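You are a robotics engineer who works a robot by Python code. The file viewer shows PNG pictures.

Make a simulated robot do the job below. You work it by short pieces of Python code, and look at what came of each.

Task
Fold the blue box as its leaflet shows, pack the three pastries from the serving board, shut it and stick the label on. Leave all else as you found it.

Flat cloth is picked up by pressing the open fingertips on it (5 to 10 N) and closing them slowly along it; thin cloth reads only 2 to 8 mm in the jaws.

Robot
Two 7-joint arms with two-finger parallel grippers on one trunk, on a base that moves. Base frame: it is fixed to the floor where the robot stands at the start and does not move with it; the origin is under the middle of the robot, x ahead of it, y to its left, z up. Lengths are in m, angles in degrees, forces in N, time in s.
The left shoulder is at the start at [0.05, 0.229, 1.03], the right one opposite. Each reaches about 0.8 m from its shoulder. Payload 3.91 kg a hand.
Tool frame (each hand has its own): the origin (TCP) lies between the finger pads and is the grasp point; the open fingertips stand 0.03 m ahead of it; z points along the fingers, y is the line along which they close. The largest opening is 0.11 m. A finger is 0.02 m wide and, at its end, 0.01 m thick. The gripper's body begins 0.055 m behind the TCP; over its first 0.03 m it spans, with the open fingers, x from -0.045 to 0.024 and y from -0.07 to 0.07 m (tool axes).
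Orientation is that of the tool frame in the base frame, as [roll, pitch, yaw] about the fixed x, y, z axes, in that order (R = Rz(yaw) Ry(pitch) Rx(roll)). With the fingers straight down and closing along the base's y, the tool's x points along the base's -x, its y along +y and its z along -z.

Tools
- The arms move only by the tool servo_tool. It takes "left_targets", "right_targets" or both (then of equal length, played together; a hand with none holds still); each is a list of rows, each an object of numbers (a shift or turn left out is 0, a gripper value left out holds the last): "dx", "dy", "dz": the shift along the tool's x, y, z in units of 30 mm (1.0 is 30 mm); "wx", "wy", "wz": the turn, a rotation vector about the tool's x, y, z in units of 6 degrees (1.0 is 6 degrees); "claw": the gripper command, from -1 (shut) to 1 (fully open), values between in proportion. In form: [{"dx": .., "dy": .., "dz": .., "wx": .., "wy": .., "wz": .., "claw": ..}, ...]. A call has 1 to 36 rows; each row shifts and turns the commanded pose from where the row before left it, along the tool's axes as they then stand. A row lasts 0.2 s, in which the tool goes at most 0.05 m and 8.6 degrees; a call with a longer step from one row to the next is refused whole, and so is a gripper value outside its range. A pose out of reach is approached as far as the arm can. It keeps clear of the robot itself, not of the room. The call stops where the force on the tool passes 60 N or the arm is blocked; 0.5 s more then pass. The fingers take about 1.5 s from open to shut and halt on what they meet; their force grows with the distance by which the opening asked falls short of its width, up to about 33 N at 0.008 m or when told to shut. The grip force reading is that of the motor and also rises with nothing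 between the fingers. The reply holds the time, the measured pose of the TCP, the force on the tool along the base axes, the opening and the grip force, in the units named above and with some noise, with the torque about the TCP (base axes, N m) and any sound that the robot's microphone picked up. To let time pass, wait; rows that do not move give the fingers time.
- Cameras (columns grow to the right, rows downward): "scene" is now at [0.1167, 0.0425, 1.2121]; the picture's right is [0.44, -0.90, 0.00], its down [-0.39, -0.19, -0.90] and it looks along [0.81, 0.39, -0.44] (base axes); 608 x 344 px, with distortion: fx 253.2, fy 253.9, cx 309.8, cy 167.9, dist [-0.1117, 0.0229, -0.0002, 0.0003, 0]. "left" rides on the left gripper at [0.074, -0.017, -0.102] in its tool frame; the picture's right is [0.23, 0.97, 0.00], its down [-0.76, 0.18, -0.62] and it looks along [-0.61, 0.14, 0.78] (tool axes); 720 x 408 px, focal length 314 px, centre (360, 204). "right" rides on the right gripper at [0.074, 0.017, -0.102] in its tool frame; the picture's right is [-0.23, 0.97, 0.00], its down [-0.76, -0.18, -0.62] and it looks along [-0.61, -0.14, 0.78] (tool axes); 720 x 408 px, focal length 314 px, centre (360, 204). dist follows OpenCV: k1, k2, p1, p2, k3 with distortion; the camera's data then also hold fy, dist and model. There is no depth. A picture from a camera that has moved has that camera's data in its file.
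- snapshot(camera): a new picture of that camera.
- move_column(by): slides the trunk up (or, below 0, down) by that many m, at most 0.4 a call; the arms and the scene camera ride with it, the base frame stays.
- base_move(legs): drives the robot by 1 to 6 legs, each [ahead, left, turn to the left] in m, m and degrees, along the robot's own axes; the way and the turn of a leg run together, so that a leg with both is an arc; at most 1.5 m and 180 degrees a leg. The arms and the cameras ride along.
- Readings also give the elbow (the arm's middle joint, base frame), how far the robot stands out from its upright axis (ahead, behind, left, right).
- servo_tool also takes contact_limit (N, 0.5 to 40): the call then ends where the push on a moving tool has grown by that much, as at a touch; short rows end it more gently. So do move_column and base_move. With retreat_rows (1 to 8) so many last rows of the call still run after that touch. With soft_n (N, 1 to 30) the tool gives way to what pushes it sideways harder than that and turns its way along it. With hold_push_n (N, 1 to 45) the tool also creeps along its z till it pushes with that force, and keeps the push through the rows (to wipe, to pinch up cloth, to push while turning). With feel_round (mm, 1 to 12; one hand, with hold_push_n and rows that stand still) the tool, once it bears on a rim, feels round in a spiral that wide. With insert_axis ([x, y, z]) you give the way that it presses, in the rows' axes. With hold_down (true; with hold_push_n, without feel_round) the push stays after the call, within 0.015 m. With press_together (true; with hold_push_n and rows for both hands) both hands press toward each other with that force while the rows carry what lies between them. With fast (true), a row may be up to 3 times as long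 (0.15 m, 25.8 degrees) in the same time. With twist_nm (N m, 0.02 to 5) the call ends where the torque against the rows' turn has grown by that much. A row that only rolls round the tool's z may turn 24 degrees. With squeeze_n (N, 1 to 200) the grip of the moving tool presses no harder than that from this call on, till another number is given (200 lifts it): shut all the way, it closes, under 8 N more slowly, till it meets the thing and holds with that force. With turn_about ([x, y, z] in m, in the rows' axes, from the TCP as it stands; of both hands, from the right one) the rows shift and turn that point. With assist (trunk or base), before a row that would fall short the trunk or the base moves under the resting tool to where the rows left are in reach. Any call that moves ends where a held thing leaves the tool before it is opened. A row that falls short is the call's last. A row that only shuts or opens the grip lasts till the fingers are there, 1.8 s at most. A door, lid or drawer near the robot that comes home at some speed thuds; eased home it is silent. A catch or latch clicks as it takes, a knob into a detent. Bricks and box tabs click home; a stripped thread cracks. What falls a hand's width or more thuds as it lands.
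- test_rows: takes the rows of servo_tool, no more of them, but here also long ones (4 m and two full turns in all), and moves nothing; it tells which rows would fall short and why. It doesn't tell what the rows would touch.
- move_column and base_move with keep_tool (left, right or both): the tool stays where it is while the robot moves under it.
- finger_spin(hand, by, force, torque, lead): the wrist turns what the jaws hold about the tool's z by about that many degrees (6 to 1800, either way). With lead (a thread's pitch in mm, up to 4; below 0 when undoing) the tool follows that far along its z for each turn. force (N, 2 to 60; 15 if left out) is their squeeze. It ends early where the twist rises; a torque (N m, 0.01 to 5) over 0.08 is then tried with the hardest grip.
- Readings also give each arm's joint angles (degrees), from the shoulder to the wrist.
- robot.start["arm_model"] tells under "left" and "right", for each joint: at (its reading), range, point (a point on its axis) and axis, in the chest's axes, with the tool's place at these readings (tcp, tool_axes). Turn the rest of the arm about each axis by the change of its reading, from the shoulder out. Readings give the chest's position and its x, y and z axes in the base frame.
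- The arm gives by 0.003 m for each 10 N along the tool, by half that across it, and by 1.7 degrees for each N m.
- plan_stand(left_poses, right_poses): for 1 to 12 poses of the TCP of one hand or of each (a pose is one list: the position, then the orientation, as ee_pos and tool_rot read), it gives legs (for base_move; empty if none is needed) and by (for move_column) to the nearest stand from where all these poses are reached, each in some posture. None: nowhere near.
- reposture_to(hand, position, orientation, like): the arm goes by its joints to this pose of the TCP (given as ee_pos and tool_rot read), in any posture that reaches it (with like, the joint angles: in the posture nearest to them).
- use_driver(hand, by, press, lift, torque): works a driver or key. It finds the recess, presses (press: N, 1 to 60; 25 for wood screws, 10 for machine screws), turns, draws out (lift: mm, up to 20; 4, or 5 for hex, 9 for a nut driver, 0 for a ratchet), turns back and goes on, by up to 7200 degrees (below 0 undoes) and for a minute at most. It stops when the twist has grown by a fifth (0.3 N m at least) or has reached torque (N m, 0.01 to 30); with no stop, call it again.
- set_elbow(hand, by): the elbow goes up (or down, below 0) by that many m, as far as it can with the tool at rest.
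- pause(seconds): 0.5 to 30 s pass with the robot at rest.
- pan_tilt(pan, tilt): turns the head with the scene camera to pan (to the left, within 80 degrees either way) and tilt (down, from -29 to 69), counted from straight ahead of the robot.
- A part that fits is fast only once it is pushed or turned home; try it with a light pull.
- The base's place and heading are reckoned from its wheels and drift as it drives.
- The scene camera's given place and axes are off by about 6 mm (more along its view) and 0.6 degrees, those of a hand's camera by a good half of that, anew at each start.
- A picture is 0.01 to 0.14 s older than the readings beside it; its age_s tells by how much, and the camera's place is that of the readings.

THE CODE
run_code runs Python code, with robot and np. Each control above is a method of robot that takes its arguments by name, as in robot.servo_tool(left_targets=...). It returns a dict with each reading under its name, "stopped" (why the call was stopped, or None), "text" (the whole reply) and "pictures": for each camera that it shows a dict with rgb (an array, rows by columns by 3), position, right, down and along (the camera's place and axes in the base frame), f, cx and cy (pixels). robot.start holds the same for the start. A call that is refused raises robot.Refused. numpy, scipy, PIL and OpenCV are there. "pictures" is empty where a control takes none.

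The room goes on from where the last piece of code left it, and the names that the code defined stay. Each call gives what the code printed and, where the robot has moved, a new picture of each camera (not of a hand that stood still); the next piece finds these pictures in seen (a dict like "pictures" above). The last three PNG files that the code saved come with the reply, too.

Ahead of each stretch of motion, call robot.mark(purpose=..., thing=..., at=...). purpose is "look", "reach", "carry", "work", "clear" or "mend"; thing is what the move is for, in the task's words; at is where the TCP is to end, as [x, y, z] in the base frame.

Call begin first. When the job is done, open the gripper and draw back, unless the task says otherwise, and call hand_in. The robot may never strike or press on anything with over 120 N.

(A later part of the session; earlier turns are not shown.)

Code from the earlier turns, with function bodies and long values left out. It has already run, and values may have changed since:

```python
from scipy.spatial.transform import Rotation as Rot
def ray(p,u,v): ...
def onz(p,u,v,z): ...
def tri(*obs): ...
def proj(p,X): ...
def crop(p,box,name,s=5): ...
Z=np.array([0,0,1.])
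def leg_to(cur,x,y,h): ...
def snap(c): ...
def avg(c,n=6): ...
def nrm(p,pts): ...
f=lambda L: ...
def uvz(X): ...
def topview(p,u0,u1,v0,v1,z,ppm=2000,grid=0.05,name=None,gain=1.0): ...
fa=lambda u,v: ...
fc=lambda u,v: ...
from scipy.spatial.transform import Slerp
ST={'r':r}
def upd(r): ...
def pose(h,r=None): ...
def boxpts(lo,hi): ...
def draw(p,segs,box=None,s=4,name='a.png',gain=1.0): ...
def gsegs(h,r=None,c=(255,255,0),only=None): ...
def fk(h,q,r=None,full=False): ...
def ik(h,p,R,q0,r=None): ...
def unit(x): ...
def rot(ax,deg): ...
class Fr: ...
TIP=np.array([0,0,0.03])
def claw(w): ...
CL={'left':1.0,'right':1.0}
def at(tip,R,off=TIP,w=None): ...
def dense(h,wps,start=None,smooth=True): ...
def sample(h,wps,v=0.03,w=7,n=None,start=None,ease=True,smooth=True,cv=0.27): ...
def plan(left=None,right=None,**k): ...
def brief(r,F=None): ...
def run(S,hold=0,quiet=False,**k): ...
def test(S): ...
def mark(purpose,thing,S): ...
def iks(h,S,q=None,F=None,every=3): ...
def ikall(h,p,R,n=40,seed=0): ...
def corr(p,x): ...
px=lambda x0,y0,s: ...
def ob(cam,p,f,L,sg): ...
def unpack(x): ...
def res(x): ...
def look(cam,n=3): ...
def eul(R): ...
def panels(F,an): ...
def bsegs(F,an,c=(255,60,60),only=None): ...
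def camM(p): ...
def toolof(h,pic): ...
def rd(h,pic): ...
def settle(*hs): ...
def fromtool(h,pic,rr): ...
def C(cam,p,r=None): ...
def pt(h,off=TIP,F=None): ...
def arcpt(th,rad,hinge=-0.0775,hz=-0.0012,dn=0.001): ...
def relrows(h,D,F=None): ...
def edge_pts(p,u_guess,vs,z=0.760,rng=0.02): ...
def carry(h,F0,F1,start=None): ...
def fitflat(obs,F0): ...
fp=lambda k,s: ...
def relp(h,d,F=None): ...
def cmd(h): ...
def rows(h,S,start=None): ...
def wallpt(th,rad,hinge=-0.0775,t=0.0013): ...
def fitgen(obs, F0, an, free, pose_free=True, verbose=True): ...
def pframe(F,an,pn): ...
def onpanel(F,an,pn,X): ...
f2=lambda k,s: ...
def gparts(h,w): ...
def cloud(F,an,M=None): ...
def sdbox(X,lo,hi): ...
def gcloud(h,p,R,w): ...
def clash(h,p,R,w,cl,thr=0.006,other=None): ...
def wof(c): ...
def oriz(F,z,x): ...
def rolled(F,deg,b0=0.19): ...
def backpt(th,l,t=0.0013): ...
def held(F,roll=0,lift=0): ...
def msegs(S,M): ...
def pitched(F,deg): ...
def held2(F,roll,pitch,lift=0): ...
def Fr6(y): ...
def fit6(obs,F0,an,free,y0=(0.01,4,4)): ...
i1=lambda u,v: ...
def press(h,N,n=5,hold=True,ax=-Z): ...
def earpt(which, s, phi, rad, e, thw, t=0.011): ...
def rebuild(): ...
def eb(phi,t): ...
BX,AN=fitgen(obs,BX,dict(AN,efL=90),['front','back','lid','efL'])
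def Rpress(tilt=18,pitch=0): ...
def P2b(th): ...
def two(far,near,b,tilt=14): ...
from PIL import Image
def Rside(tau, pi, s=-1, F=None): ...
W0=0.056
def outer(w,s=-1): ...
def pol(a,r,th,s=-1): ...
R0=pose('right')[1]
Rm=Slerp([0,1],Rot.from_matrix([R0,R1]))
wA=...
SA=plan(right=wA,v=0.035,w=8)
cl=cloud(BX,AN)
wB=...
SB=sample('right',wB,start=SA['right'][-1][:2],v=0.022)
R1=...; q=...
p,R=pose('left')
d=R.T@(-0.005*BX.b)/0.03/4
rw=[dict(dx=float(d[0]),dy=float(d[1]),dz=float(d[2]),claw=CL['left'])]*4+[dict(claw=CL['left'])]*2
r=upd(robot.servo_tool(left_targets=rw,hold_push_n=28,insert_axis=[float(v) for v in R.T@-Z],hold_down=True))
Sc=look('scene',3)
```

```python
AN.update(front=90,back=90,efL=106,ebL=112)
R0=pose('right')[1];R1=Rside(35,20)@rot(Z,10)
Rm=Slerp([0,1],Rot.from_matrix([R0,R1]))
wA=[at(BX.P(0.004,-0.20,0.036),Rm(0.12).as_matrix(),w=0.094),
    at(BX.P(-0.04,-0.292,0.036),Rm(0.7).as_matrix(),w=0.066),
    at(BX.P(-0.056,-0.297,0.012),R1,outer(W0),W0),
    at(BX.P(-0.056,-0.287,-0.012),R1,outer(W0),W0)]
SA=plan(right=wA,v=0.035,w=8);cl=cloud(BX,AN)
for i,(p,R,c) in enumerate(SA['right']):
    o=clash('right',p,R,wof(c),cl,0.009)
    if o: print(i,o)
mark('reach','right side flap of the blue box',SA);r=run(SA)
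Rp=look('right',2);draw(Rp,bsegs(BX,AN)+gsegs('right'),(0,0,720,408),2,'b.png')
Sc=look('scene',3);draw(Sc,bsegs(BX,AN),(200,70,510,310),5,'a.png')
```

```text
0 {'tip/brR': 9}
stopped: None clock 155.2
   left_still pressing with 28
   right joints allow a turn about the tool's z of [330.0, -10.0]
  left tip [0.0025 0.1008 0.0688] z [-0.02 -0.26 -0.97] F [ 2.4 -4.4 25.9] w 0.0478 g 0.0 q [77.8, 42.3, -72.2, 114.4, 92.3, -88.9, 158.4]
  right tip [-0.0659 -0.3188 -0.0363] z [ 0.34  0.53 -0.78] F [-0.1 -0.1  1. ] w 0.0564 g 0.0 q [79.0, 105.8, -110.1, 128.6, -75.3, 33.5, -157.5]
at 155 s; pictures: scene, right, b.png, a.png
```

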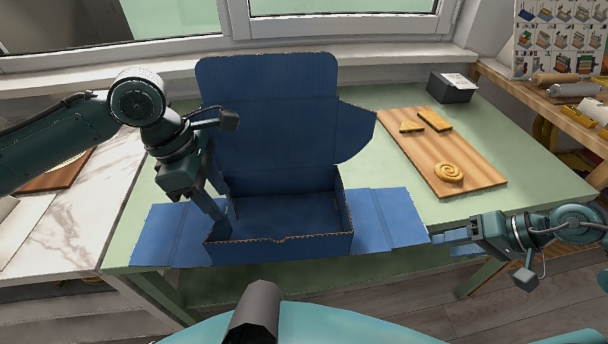

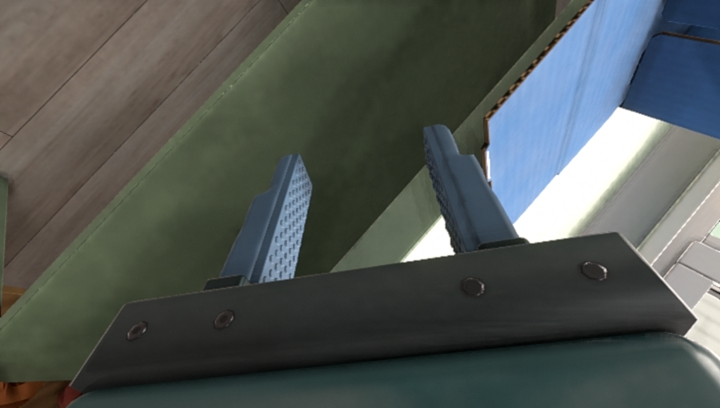

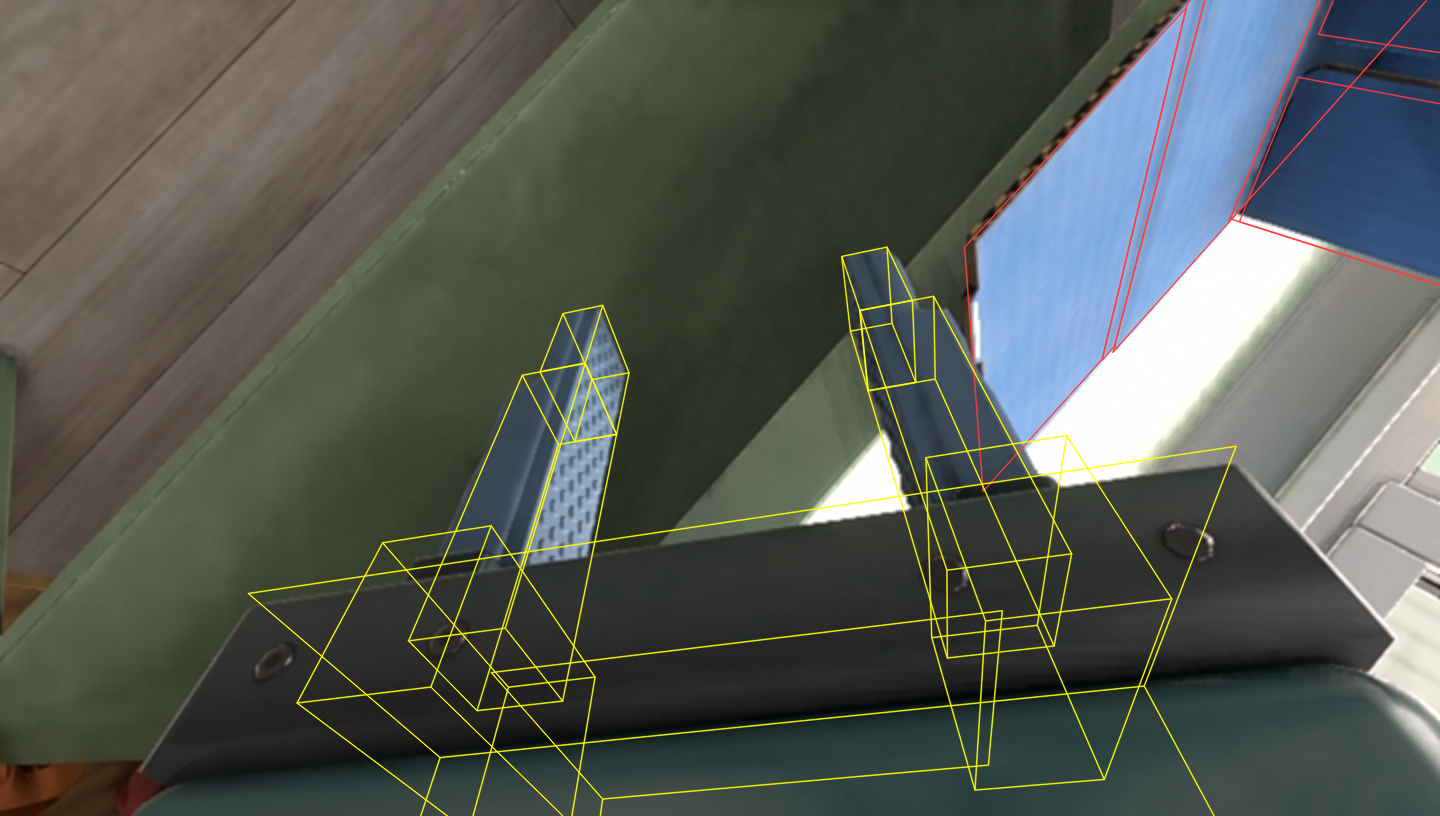

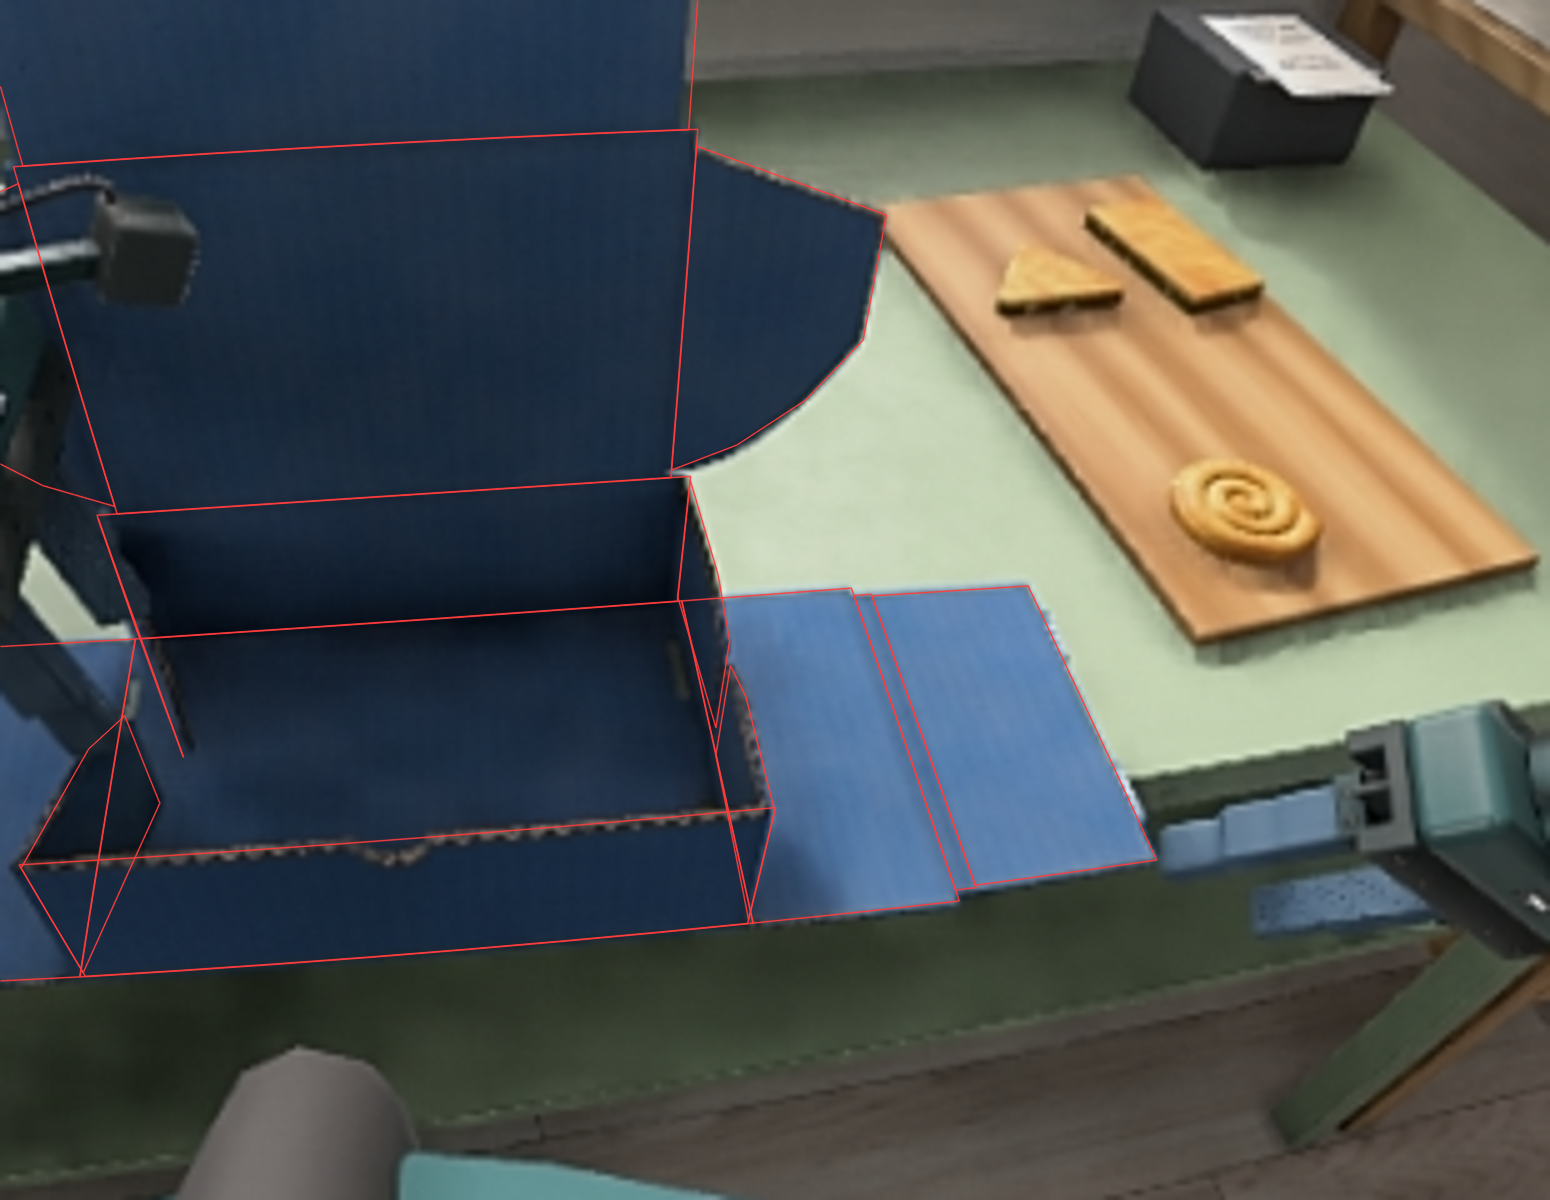

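```python
o=outer(W0)
R2=Rside(33,20)@rot(Z,5);R3=Rside(28,20)
wB=[at(pol(-0.055,0.153,-4.5),R1,o,W0),at(pol(-0.055,0.149,6),R1,o),at(pol(-0.054,0.145,26),R1,o),at(pol(-0.04,0.141,48),R1,o),at(pol(-0.015,0.139,68),R2,o),at(pol(0.008,0.139,85),R3,o)]
SB=plan(right=wB,v=0.02)
print(len(SB['right']))
mark('work','right side wall of the blue box',SB)
S1={'right':SB['right'][:5]};S2={'right':SB['right'][5:]}
for i,(p,R,c) in enumerate(SB['right']):
    X=BX.inv(p+R@o);th=np.degrees(np.arctan2(X[2],-X[1]-0.12));cc=cloud(BX,dict(AN,sR=th+3))
    print(i,X.round(3),round(th),{k:v for k,v in clash('right',p,R,W0,cc,0.012).items()})
```

```text
15
0 [-0.057 -0.28  -0.014] -5 {'tip/iR': 2}
1 [-0.055 -0.271 -0.011] -4 {'tip/iR': -5, 'fin/iR': 8}
2 [-0.055 -0.269  0.012] 5 {'tip/iR': -5, 'fin/iR': 6}
3 [-0.055 -0.264  0.031] 12 {'tip/iR': -5, 'fin/iR': 5}
4 [-0.055 -0.257  0.049] 20 {'tip/iR': -4, 'fin/iR': 3}
5 [-0.054 -0.248  0.066] 27 {'tip/iR': -3, 'fin/iR': 2}
6 [-0.05  -0.237  0.081] 35 {'tip/iR': -2, 'fin/iR': 1}
7 [-0.045 -0.224  0.095] 42 {'tip/iR': 0, 'fin/iR': -1}
8 [-0.038 -0.211  0.106] 50 {'tip/iR': 2, 'fin/iR': -1}
9 [-0.03  -0.197  0.115] 56 {'tip/iR': 3, 'fin/iR': 1}
10 [-0.021 -0.182  0.123] 63 {'tip/iR': 3, 'fin/iR': 3}
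11 [-0.012 -0.167  0.129] 70 {'tip/iR': 3, 'fin/iR': 6}
12 [-0.003 -0.152  0.133] 77 {'tip/iR': 3, 'fin/iR': 7}
13 [ 0.005 -0.138  0.136] 82 {'tip/iR': 4, 'fin/iR': 9}
14 [ 0.008 -0.132  0.137] 85 {'tip/iR': 3, 'fin/iR': 10}
at 155 s; pictures: none, as the robot has not moved
```

```python
S=plan(right=wB[:3],v=0.014);mark('work','right side wall of the blue box',SB);r=run(S)
Rp=look('right',2);draw(Rp,bsegs(BX,dict(AN,sR=28))+gsegs('right'),(0,0,720,408),2,'b.png')
Sc=look('scene',3);draw(Sc,bsegs(BX,dict(AN,sR=28)),(130,50,480,290),4,'a.png')
```

```text
stopped: None clock 157.2
   left_still pressing with 28
   right joints allow a turn about the tool's z of [310.0, -30.0]
  left tip [0.0026 0.1007 0.0686] z [-0.02 -0.25 -0.97] F [ 1.  -4.6 26.2] w 0.0478 g 0.0 q [77.8, 42.3, -72.3, 114.4, 92.2, -88.9, 158.4]
  right tip [-0.0605 -0.2803  0.0374] z [ 0.34  0.54 -0.77] F [ 0.2 -2.4  0.4] w 0.056 g 0.0 q [83.7, 106.4, -98.4, 137.6, -78.5, 44.2, -139.7]
at 157 s; pictures: scene, right, b.png, a.png
```

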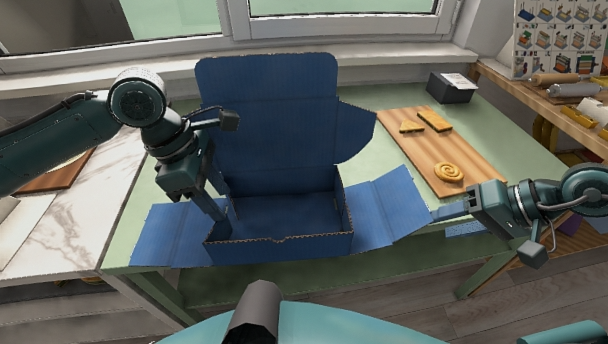

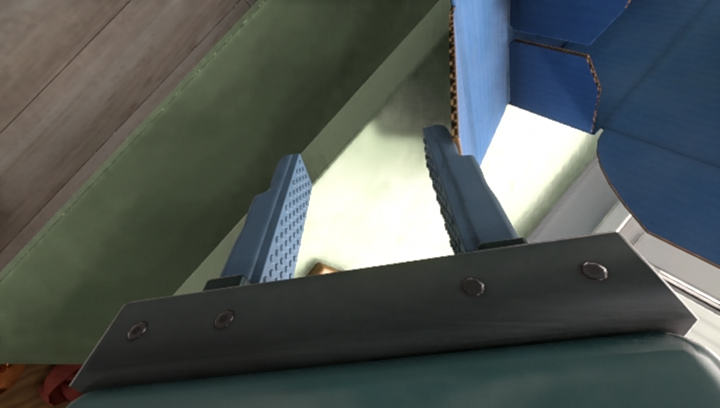

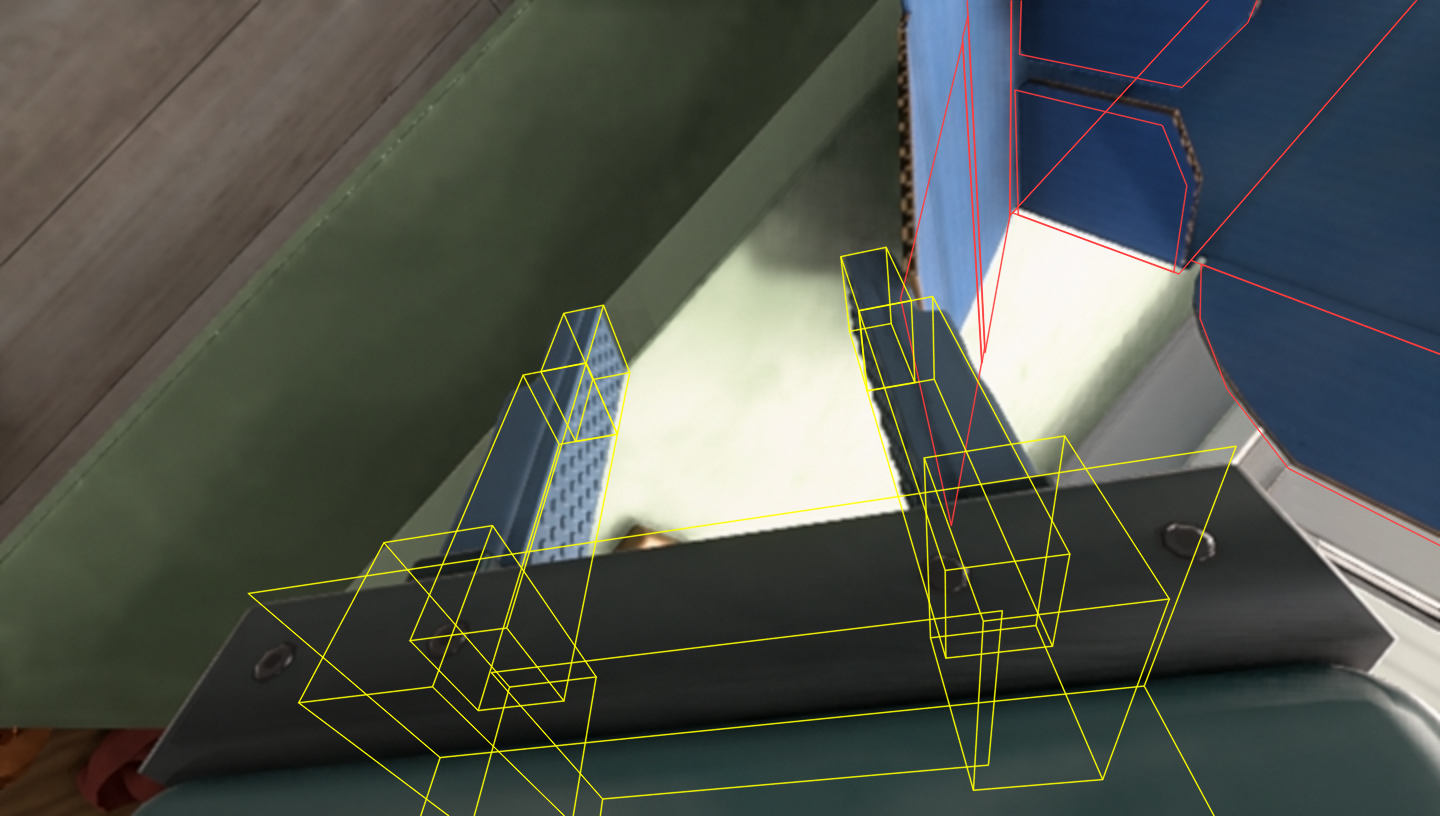

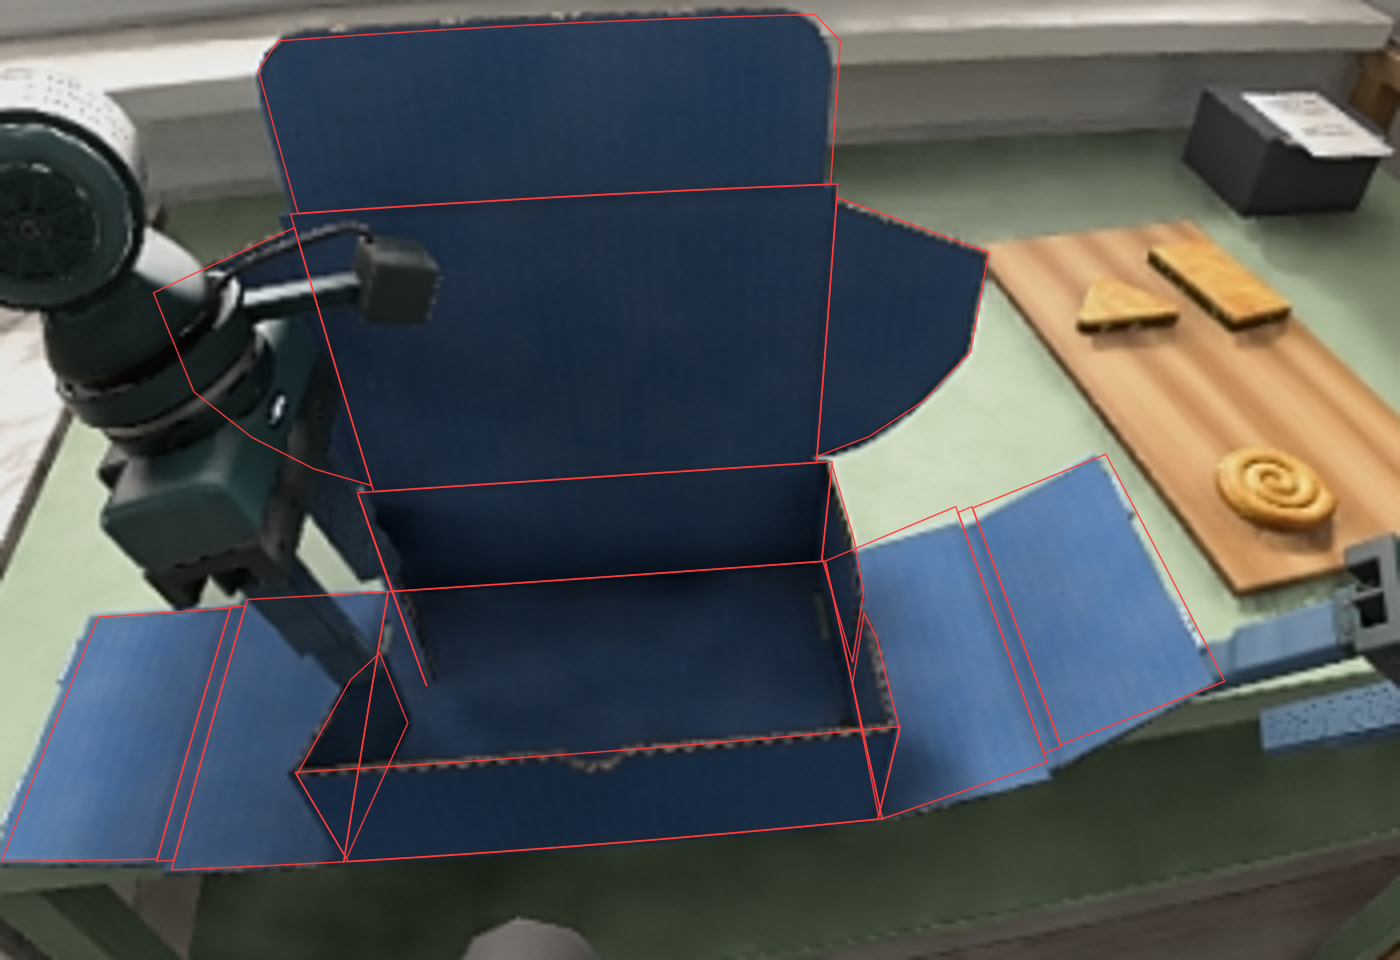

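```python
def quant(S,h,step=0.0035):
    last=CL[h];o=[];n=len(S)
    for i,(p,R,c) in enumerate(S):
        if abs(c-last)*0.055>=step or (abs(c-S[-1][2])<1e-9 and abs(c-last)*0.055>=0.003): last=c
        o.append((p,R,last))
    return o
def ipt(a,psi,d,s=-1,F=None):
    # point on the outer face of the inner wall (outer wall upright), psi=absolute angle
    F=F or BX;i=psi-90;dv=lambda t:np.array([s*np.cos(np.radians(t)),np.sin(np.radians(t))])
    X=np.array([s*0.120,0.0761])+0.008*dv(90+i/2)+d*dv(psi)+0.0014*dv(psi-90)
    return F.P(a,X[0],X[1])
def oc(w,s=-1): return np.array([0.008,-s*(w/2+0.010),0.03])
def pc(w,s=-1): return np.array([0.008,-s*(w/2),0.03])
W1=0.068
wC=[at(pol(-0.042,0.139,47),R1,o,W0),at(pol(-0.02,0.133,66),R2,o,W0),at(pol(0.002,0.129,83),Rside(29,21),outer(W1),W1),
    at(ipt(0.012,110,0.047),Rside(25,23),oc(W1),W1),at(ipt(0.016,135,0.050),Rside(19,25),oc(W1),W1),at(ipt(0.018,160,0.053),Rside(13,27),oc(W1),W1),
    at(ipt(0.018,187,0.046),Rside(7,28),pc(W1),W1)]
wD=[at(ipt(0.018,210,0.050),Rside(2,28),pc(0.058),0.058),at(ipt(0.018,235,0.054),Rside(0,28),pc(0.043),0.043),at(ipt(0.018,253,0.056),Rside(0,28),pc(0.028),0.028)]
SC=plan(right=wC+wD,v=0.017,cv=0.12);SC['right']=quant(SC['right'],'right')
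pl,Rl=pose('left');oth=gcloud('left',pl,Rl,0.048)
for i,(p,R,c) in enumerate(SC['right']):
    w=wof(c);X=BX.inv(p+R@oc(w));Y=BX.inv(p+R@pc(w));th=np.degrees(np.arctan2(X[2],-X[1]-0.12))
    if X[1]<-0.12: an=dict(AN,sR=th-6,iR=20)
    else:
        ps=max(np.degrees(np.arctan2(Q[2]-0.080,-Q[1]-0.115))%360 for Q in (X,Y));an=dict(AN,sR=90,iR=ps-88)
    print(i,X.round(3),round(w,3),round(an['sR']),round(an['iR']),clash('right',p,R,w,cloud(BX,an),0.014,oth))
q=iks('right',SC['right'])
```

```text
0 [-0.061 -0.245  0.064] 0.056 21 20 {'tip/iR': -1, 'fin/iR': 2}
1 [-0.059 -0.236  0.075] 0.056 27 20 {'tip/iR': 0, 'fin/iR': 1}
2 [-0.055 -0.225  0.087] 0.056 34 20 {'tip/iR': 2, 'fin/iR': 0}
3 [-0.051 -0.215  0.097] 0.056 40 20 {'tip/iR': 2, 'fin/iR': 0}
4 [-0.046 -0.203  0.105] 0.056 45 20 {'tip/iR': 1, 'fin/iR': 2}
5 [-0.039 -0.191  0.111] 0.056 51 20 {'tip/iR': 1, 'fin/iR': 4}
6 [-0.032 -0.179  0.116] 0.056 57 20 {'tip/iR': 1, 'fin/iR': 5}
7 [-0.024 -0.166  0.119] 0.056 63 20 {'tip/iR': 1, 'fin/iR': 6}
8 [-0.015 -0.151  0.122] 0.063 70 20 {'tip/iR': 1, 'fin/iR': 8}
9 [-0.007 -0.137  0.124] 0.067 76 20 {'tip/iR': 1, 'fin/iR': 9}
10 [ 0.002 -0.124  0.126] 0.067 82 20 {'tip/iR': 1, 'fin/iR': 11}
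11 [ 0.009 -0.111  0.129] 0.067 90 7 {'tip/iR': -3, 'fin/iR': 2}
12 [ 0.014 -0.097  0.126] 0.067 90 24 {'tip/iR': -3, 'fin/iR': 7}
13 [ 0.016 -0.082  0.119] 0.067 90 42 {'tip/iR': -4, 'fin/iR': 11}
14 [ 0.018 -0.07   0.107] 0.067 90 61 {'tip/iR': -4}
15 [ 0.018 -0.062  0.091] 0.067 90 80 {'tip/iR': -4}
16 [ 0.018 -0.057  0.074] 0.067 90 100 {'tip/iR': -3, 'tip/ebR': 11, 'tip/sR': 12, 'tip/brR': 13}
17 [ 0.018 -0.058  0.061] 0.06 90 115 {'tip/iR': -1, 'tip/ebR': 4, 'tip/sR': 5, 'tip/brR': 7, 'fin/sR': 7, 'fin/brR': 7}
18 [ 0.018 -0.062  0.05 ] 0.054 90 127 {'tip/iR': -1, 'fin/iR': 13, 'tip/ebR': 2, 'tip/sR': 3, 'tip/brR': 4, 'fin/ebR': 10, 'fin/sR': 4, 'fin/brR': 4}
19 [ 0.018 -0.066  0.041] 0.048 90 137 {'tip/iR': -2, 'fin/iR': 11, 'tip/efR': 11, 'tip/ebR': 0, 'tip/sR': 2, 'tip/brR': 8, 'fin/efR': 10, 'fin/ebR': 2, 'fin/sR': 2, 'fin/brR': 3}
20 [ 0.018 -0.071  0.034] 0.042 90 146 {'tip/iR': -1, 'fin/iR': 9, 'tip/efR': 10, 'tip/ebR': -1, 'tip/sR': 0, 'fin/efR': 7, 'fin/ebR': -1, 'fin/sR': 0, 'fin/brR': 1}
21 [ 0.018 -0.077  0.029] 0.036 90 153 {'tip/iR': -1, 'fin/iR': 7, 'tip/efR': 10, 'tip/ebR': -2, 'tip/sR': 0, 'fin/efR': 4, 'fin/ebR': -2, 'fin/sR': 0, 'fin/brR': 1, 'carr/sR': 11, 'carr/brR': 10, 'carr/iR': 14}
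22 [ 0.018 -0.082  0.025] 0.03 90 159 {'tip/iR': -1, 'fin/iR': 5, 'tip/efR': 10, 'tip/ebR': -2, 'tip/sR': 0, 'fin/efR': 3, 'fin/ebR': -2, 'fin/sR': 0, 'fin/brR': 1, 'carr/sR': 8, 'carr/brR': 7, 'carr/iR': 12, 'body/brR': 11, 'body/iR': 12}
23 [ 0.018 -0.083  0.024] 0.03 90 161 {'tip/iR': -1, 'fin/iR': 4, 'tip/efR': 11, 'tip/ebR': -1, 'tip/sR': 1, 'fin/efR': 3, 'fin/ebR': -1, 'fin/sR': 1, 'fin/brR': 2, 'carr/efR': 13, 'carr/sR': 7, 'carr/brR': 6, 'carr/iR': 13, 'body/sR': 13, 'body/brR': 10, 'body/iR': 11}
0 [  84.  106.  -98.  138.  -79.   45. -139.] err 0.0 0.0 elbow [0.21 0.11 1.03]
3 [  87.  101.  -92.  141.  -81.   48. -127.] err 0.0 0.0 elbow [0.24 0.1  1.03]
6 [  90.   90.  -89.  141.  -86.   53. -116.] err 0.0 0.0 elbow [0.3  0.1  1.03]
9 [  92.   77.  -88.  138.  -94.   58. -109.] err 0.0 0.0 elbow [0.37 0.11 1.03]
12 [  95.   63.  -88.  135. -103.   66.  -96.] err 0.0 0.0 elbow [0.44 0.14 1.04]
15 [  96.   46.  -93.  134. -114.   79.  -84.] err 0.0 0.0 elbow [0.51 0.2  1.05]
18 [  95.   37.  -99.  131. -119.   85.  -81.] err 0.0 0.0 elbow [0.54 0.24 1.05]
21 [  93.   37. -101.  131. -122.   85.  -80.] err 0.0 0.0 elbow [0.54 0.24 1.04]
23 [  93.   38. -102.  131. -123.   85.  -80.] err 0.0 0.0 elbow [0.54 0.23 1.03]
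at 157 s; pictures: none, as the robot has not moved
```

```python
SC=plan(right=wC,v=0.017,cv=0.12);SC['right']=quant(SC['right'],'right')
mark('work','right side wall and inner wall of the blue box',SC);r=run(SC)
an=dict(AN,sR=90,iR=100,efR=90,ebR=90)
Rp=look('right',2);draw(Rp,bsegs(BX,an)+gsegs('right'),(0,0,720,408),2,'b.png')
Sc=look('scene',3);draw(Sc,bsegs(BX,an),(130,50,440,290),5,'a.png')
```

```text
stopped: None clock 161.0
   left_still pressing with 28
   right joints allow a turn about the tool's z of [280.0, -100.0]
  left tip [0.002  0.1005 0.0679] z [-0.02 -0.25 -0.97] F [ 1.6 -4.  28.3] w 0.0479 g 0.0 q [78.0, 42.4, -72.9, 114.4, 92.2, -88.4, 158.3]
  right tip [ 0.0259 -0.1049  0.077 ] z [ 0.47  0.11 -0.88] F [ 1.1 -1.3  2.2] w 0.0684 g 0.0 q [96.6, 42.9, -95.8, 133.1, -116.1, 81.3, -82.0]
at 161 s; pictures: scene, right, b.png, a.png
```

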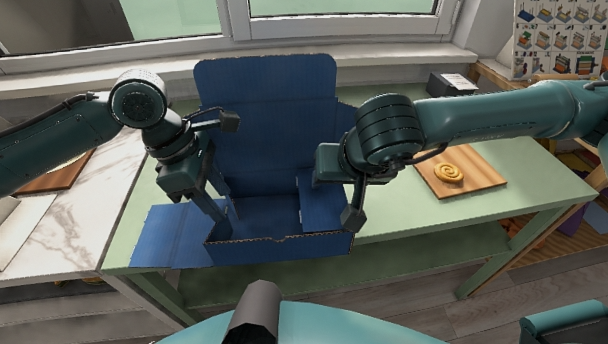

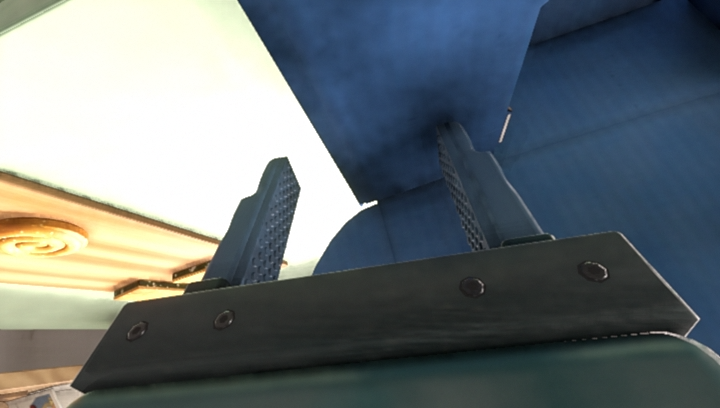

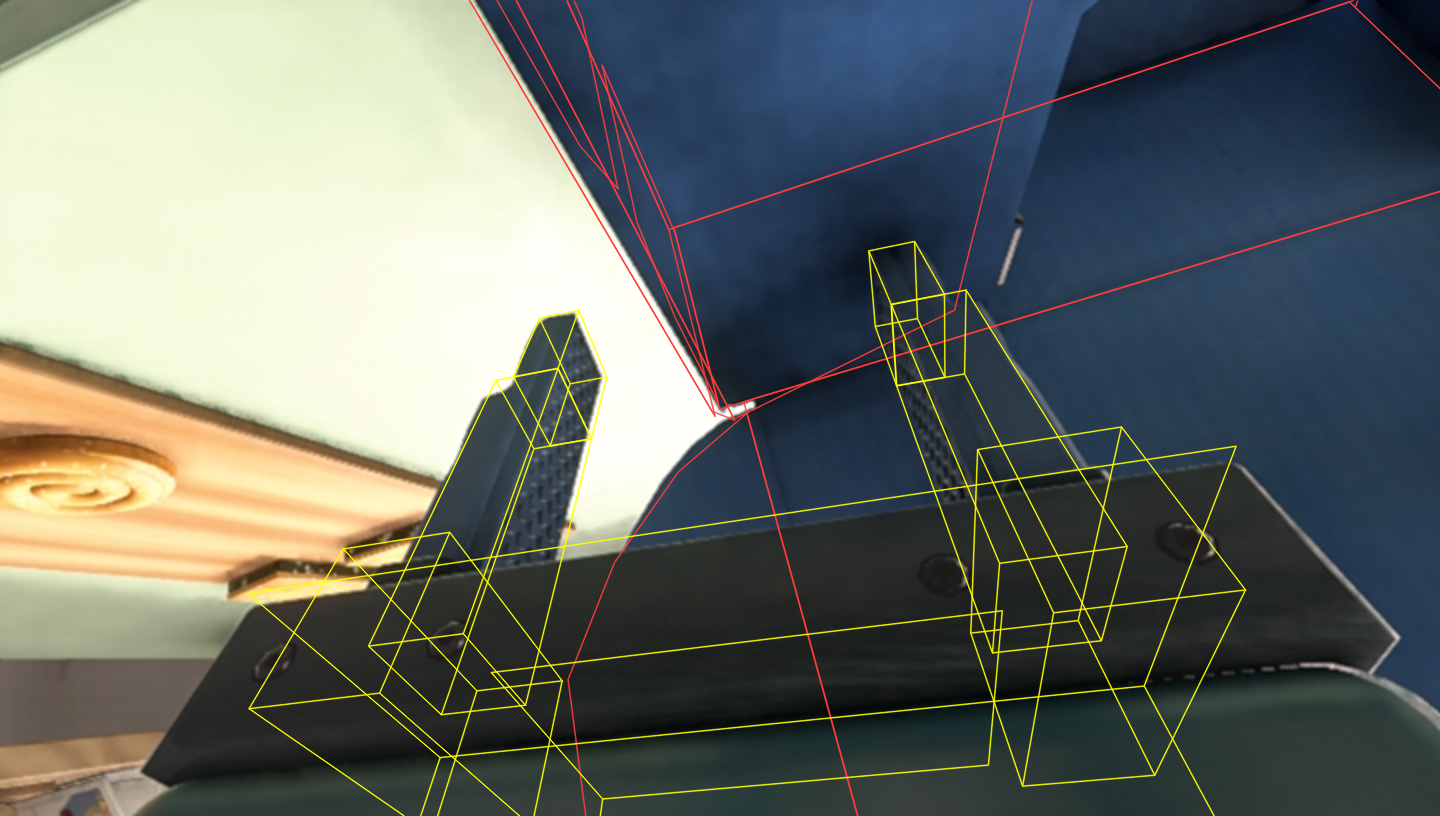

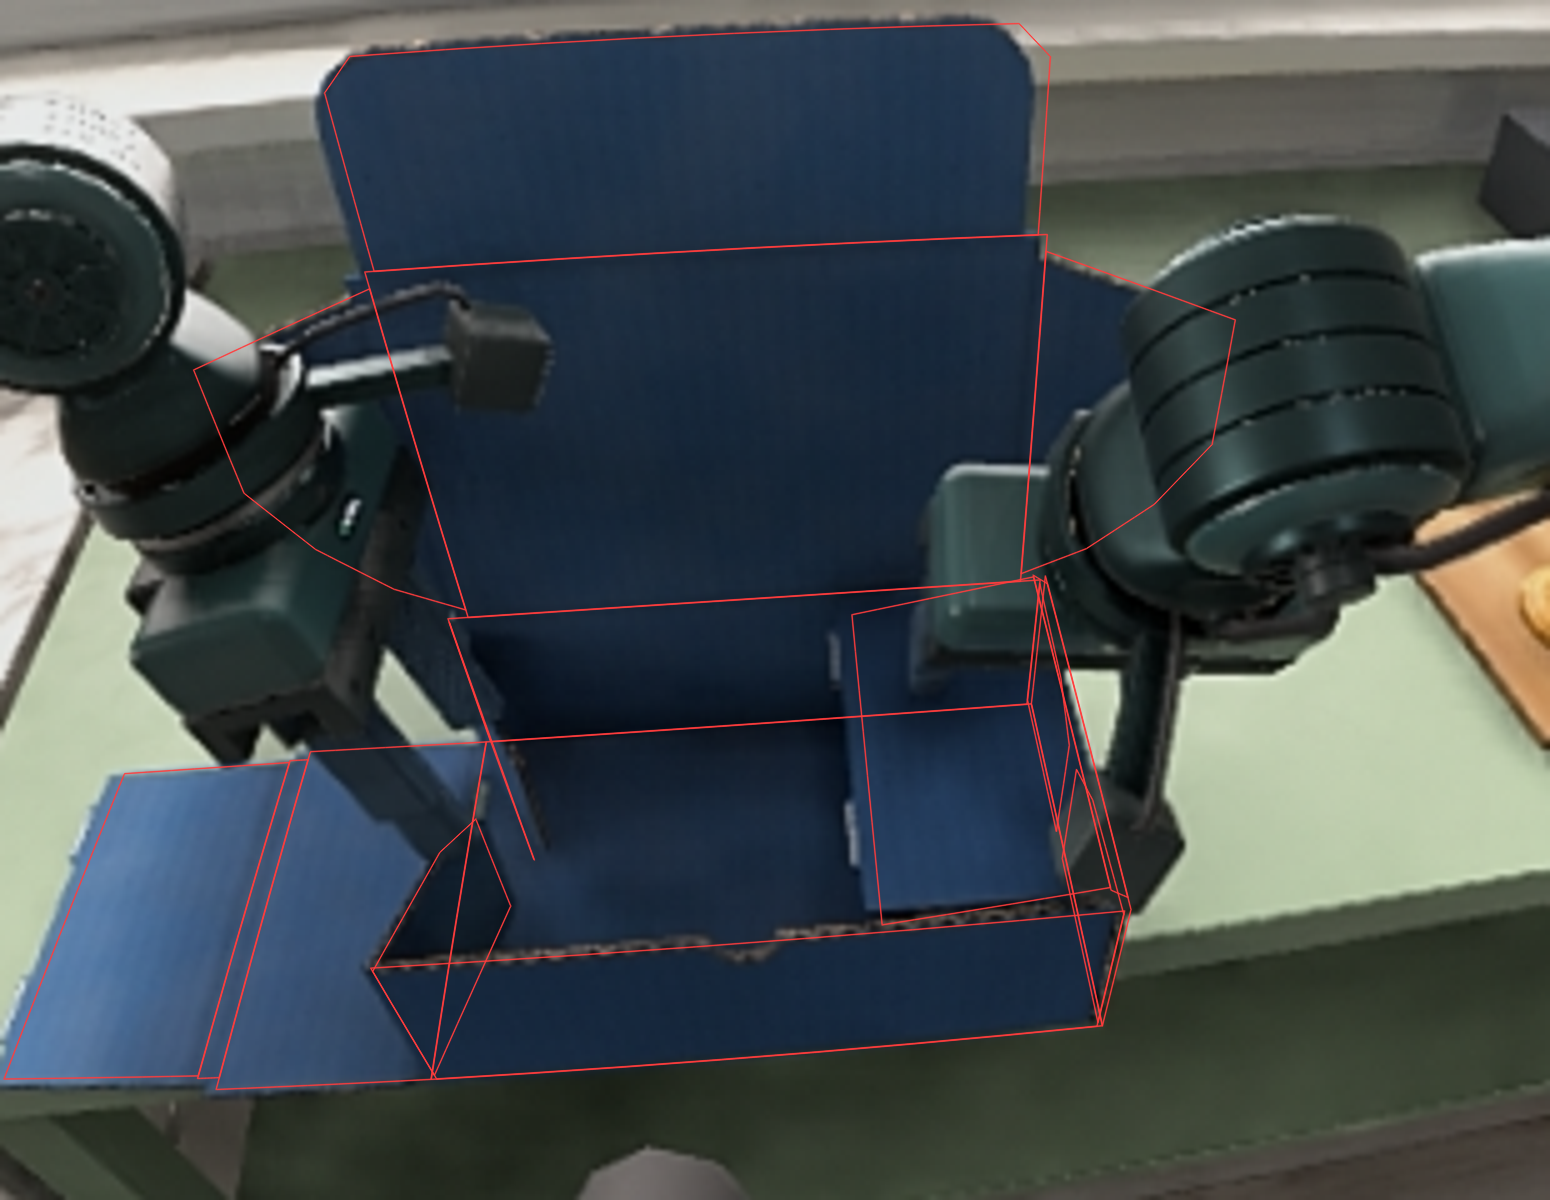

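```python
Sc=look('scene',8)
im=Sc['rgb'].astype(float);x0,y0,x1,y1=285,160,370,262
cr=np.clip((im[y0:y1,x0:x1]/255)**0.6*1.3,0,1)*255
Image.fromarray(cr.astype(np.uint8)).resize(((x1-x0)*12,(y1-y0)*12),Image.BICUBIC).save('a.png')
Rp=look('right',4);cr=np.clip((Rp['rgb']/255.)**0.6*1.3,0,1)*255
Image.fromarray(cr.astype(np.uint8)).resize((1440,816),Image.BICUBIC).save('b.png')
def bright(p,g=0.6,k=1.3):
    q=dict(p);q['rgb']=(np.clip((p['rgb']/255.)**g*k,0,1)*255).astype(np.uint8);return q
```

```text
at 161 s; pictures: a.png, b.png
```

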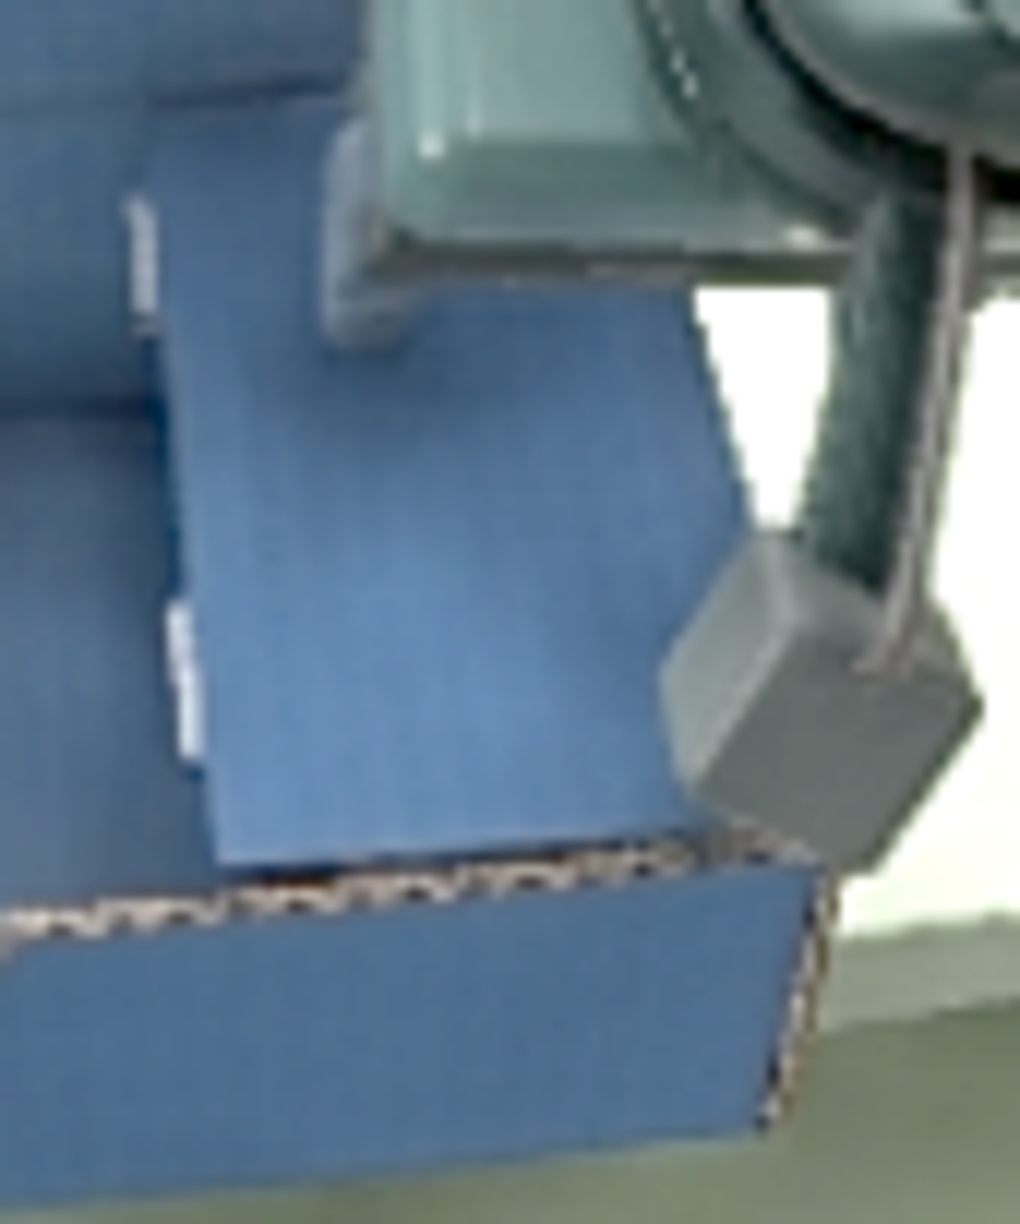

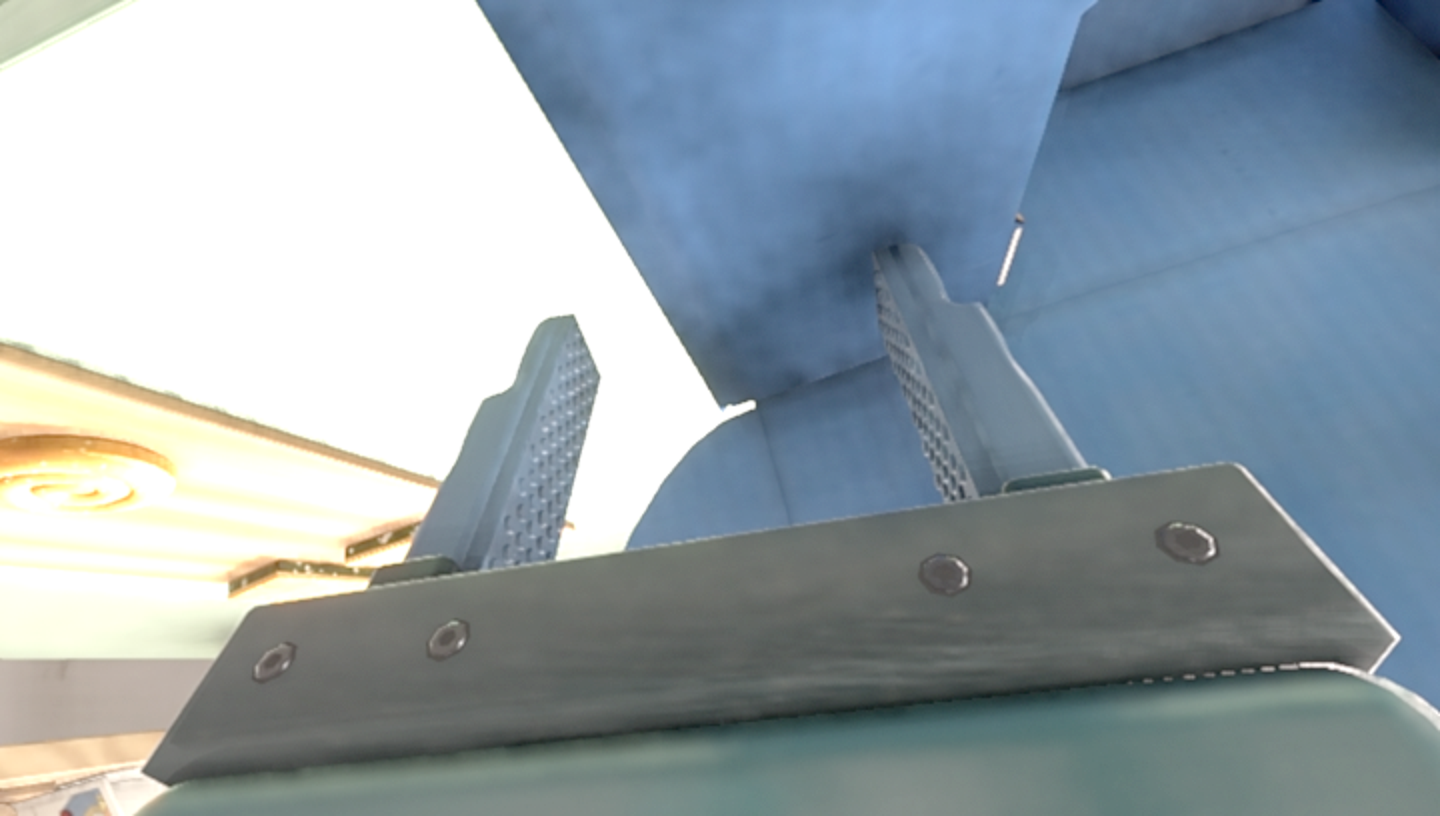

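```python
wD=[at(ipt(0.018,210,0.050),Rside(2,28),pc(0.058),0.058),at(ipt(0.018,235,0.054),Rside(0,28),pc(0.043),0.043),at(ipt(0.018,252,0.054),Rside(0,28),pc(0.028),0.028)]
SD=plan(right=wD,v=0.012,cv=0.11,ease=False);SD['right']=quant(SD['right'],'right')
print([round(wof(s[2]),4) for s in SD['right']])
mark('work','right inner wall of the blue box',SD);r=run(SD,contact_limit=15)
an=dict(AN,sR=90,iR=162,efR=90,ebR=90)
Rp=look('right',2);draw(bright(Rp),bsegs(BX,an)+gsegs('right'),(0,0,720,408),2,'b.png')
Sc=look('scene',3);draw(bright(Sc),bsegs(BX,an),(130,50,440,290),5,'a.png')
```

```text
[0.0623, 0.0566, 0.0509, 0.0452, 0.0394, 0.0337, 0.028]
stopped: None clock 163.7
   left_still pressing with 28
   right joints allow a turn about the tool's z of [280.0, -110.0]
  left tip [0.0018 0.1003 0.0678] z [-0.02 -0.26 -0.97] F [ 3.7 -4.  26.6] w 0.0479 g 0.1 q [78.1, 42.4, -72.8, 114.3, 92.4, -88.5, 158.3]
  right tip [ 0.0255 -0.1064  0.0306] z [ 0.47  0.   -0.88] F [-0.3  2.5  1.7] w 0.0281 g 1.0 q [94.4, 37.2, -102.9, 130.5, -121.6, 83.7, -80.5]
at 164 s; pictures: scene, right, b.png, a.png
```

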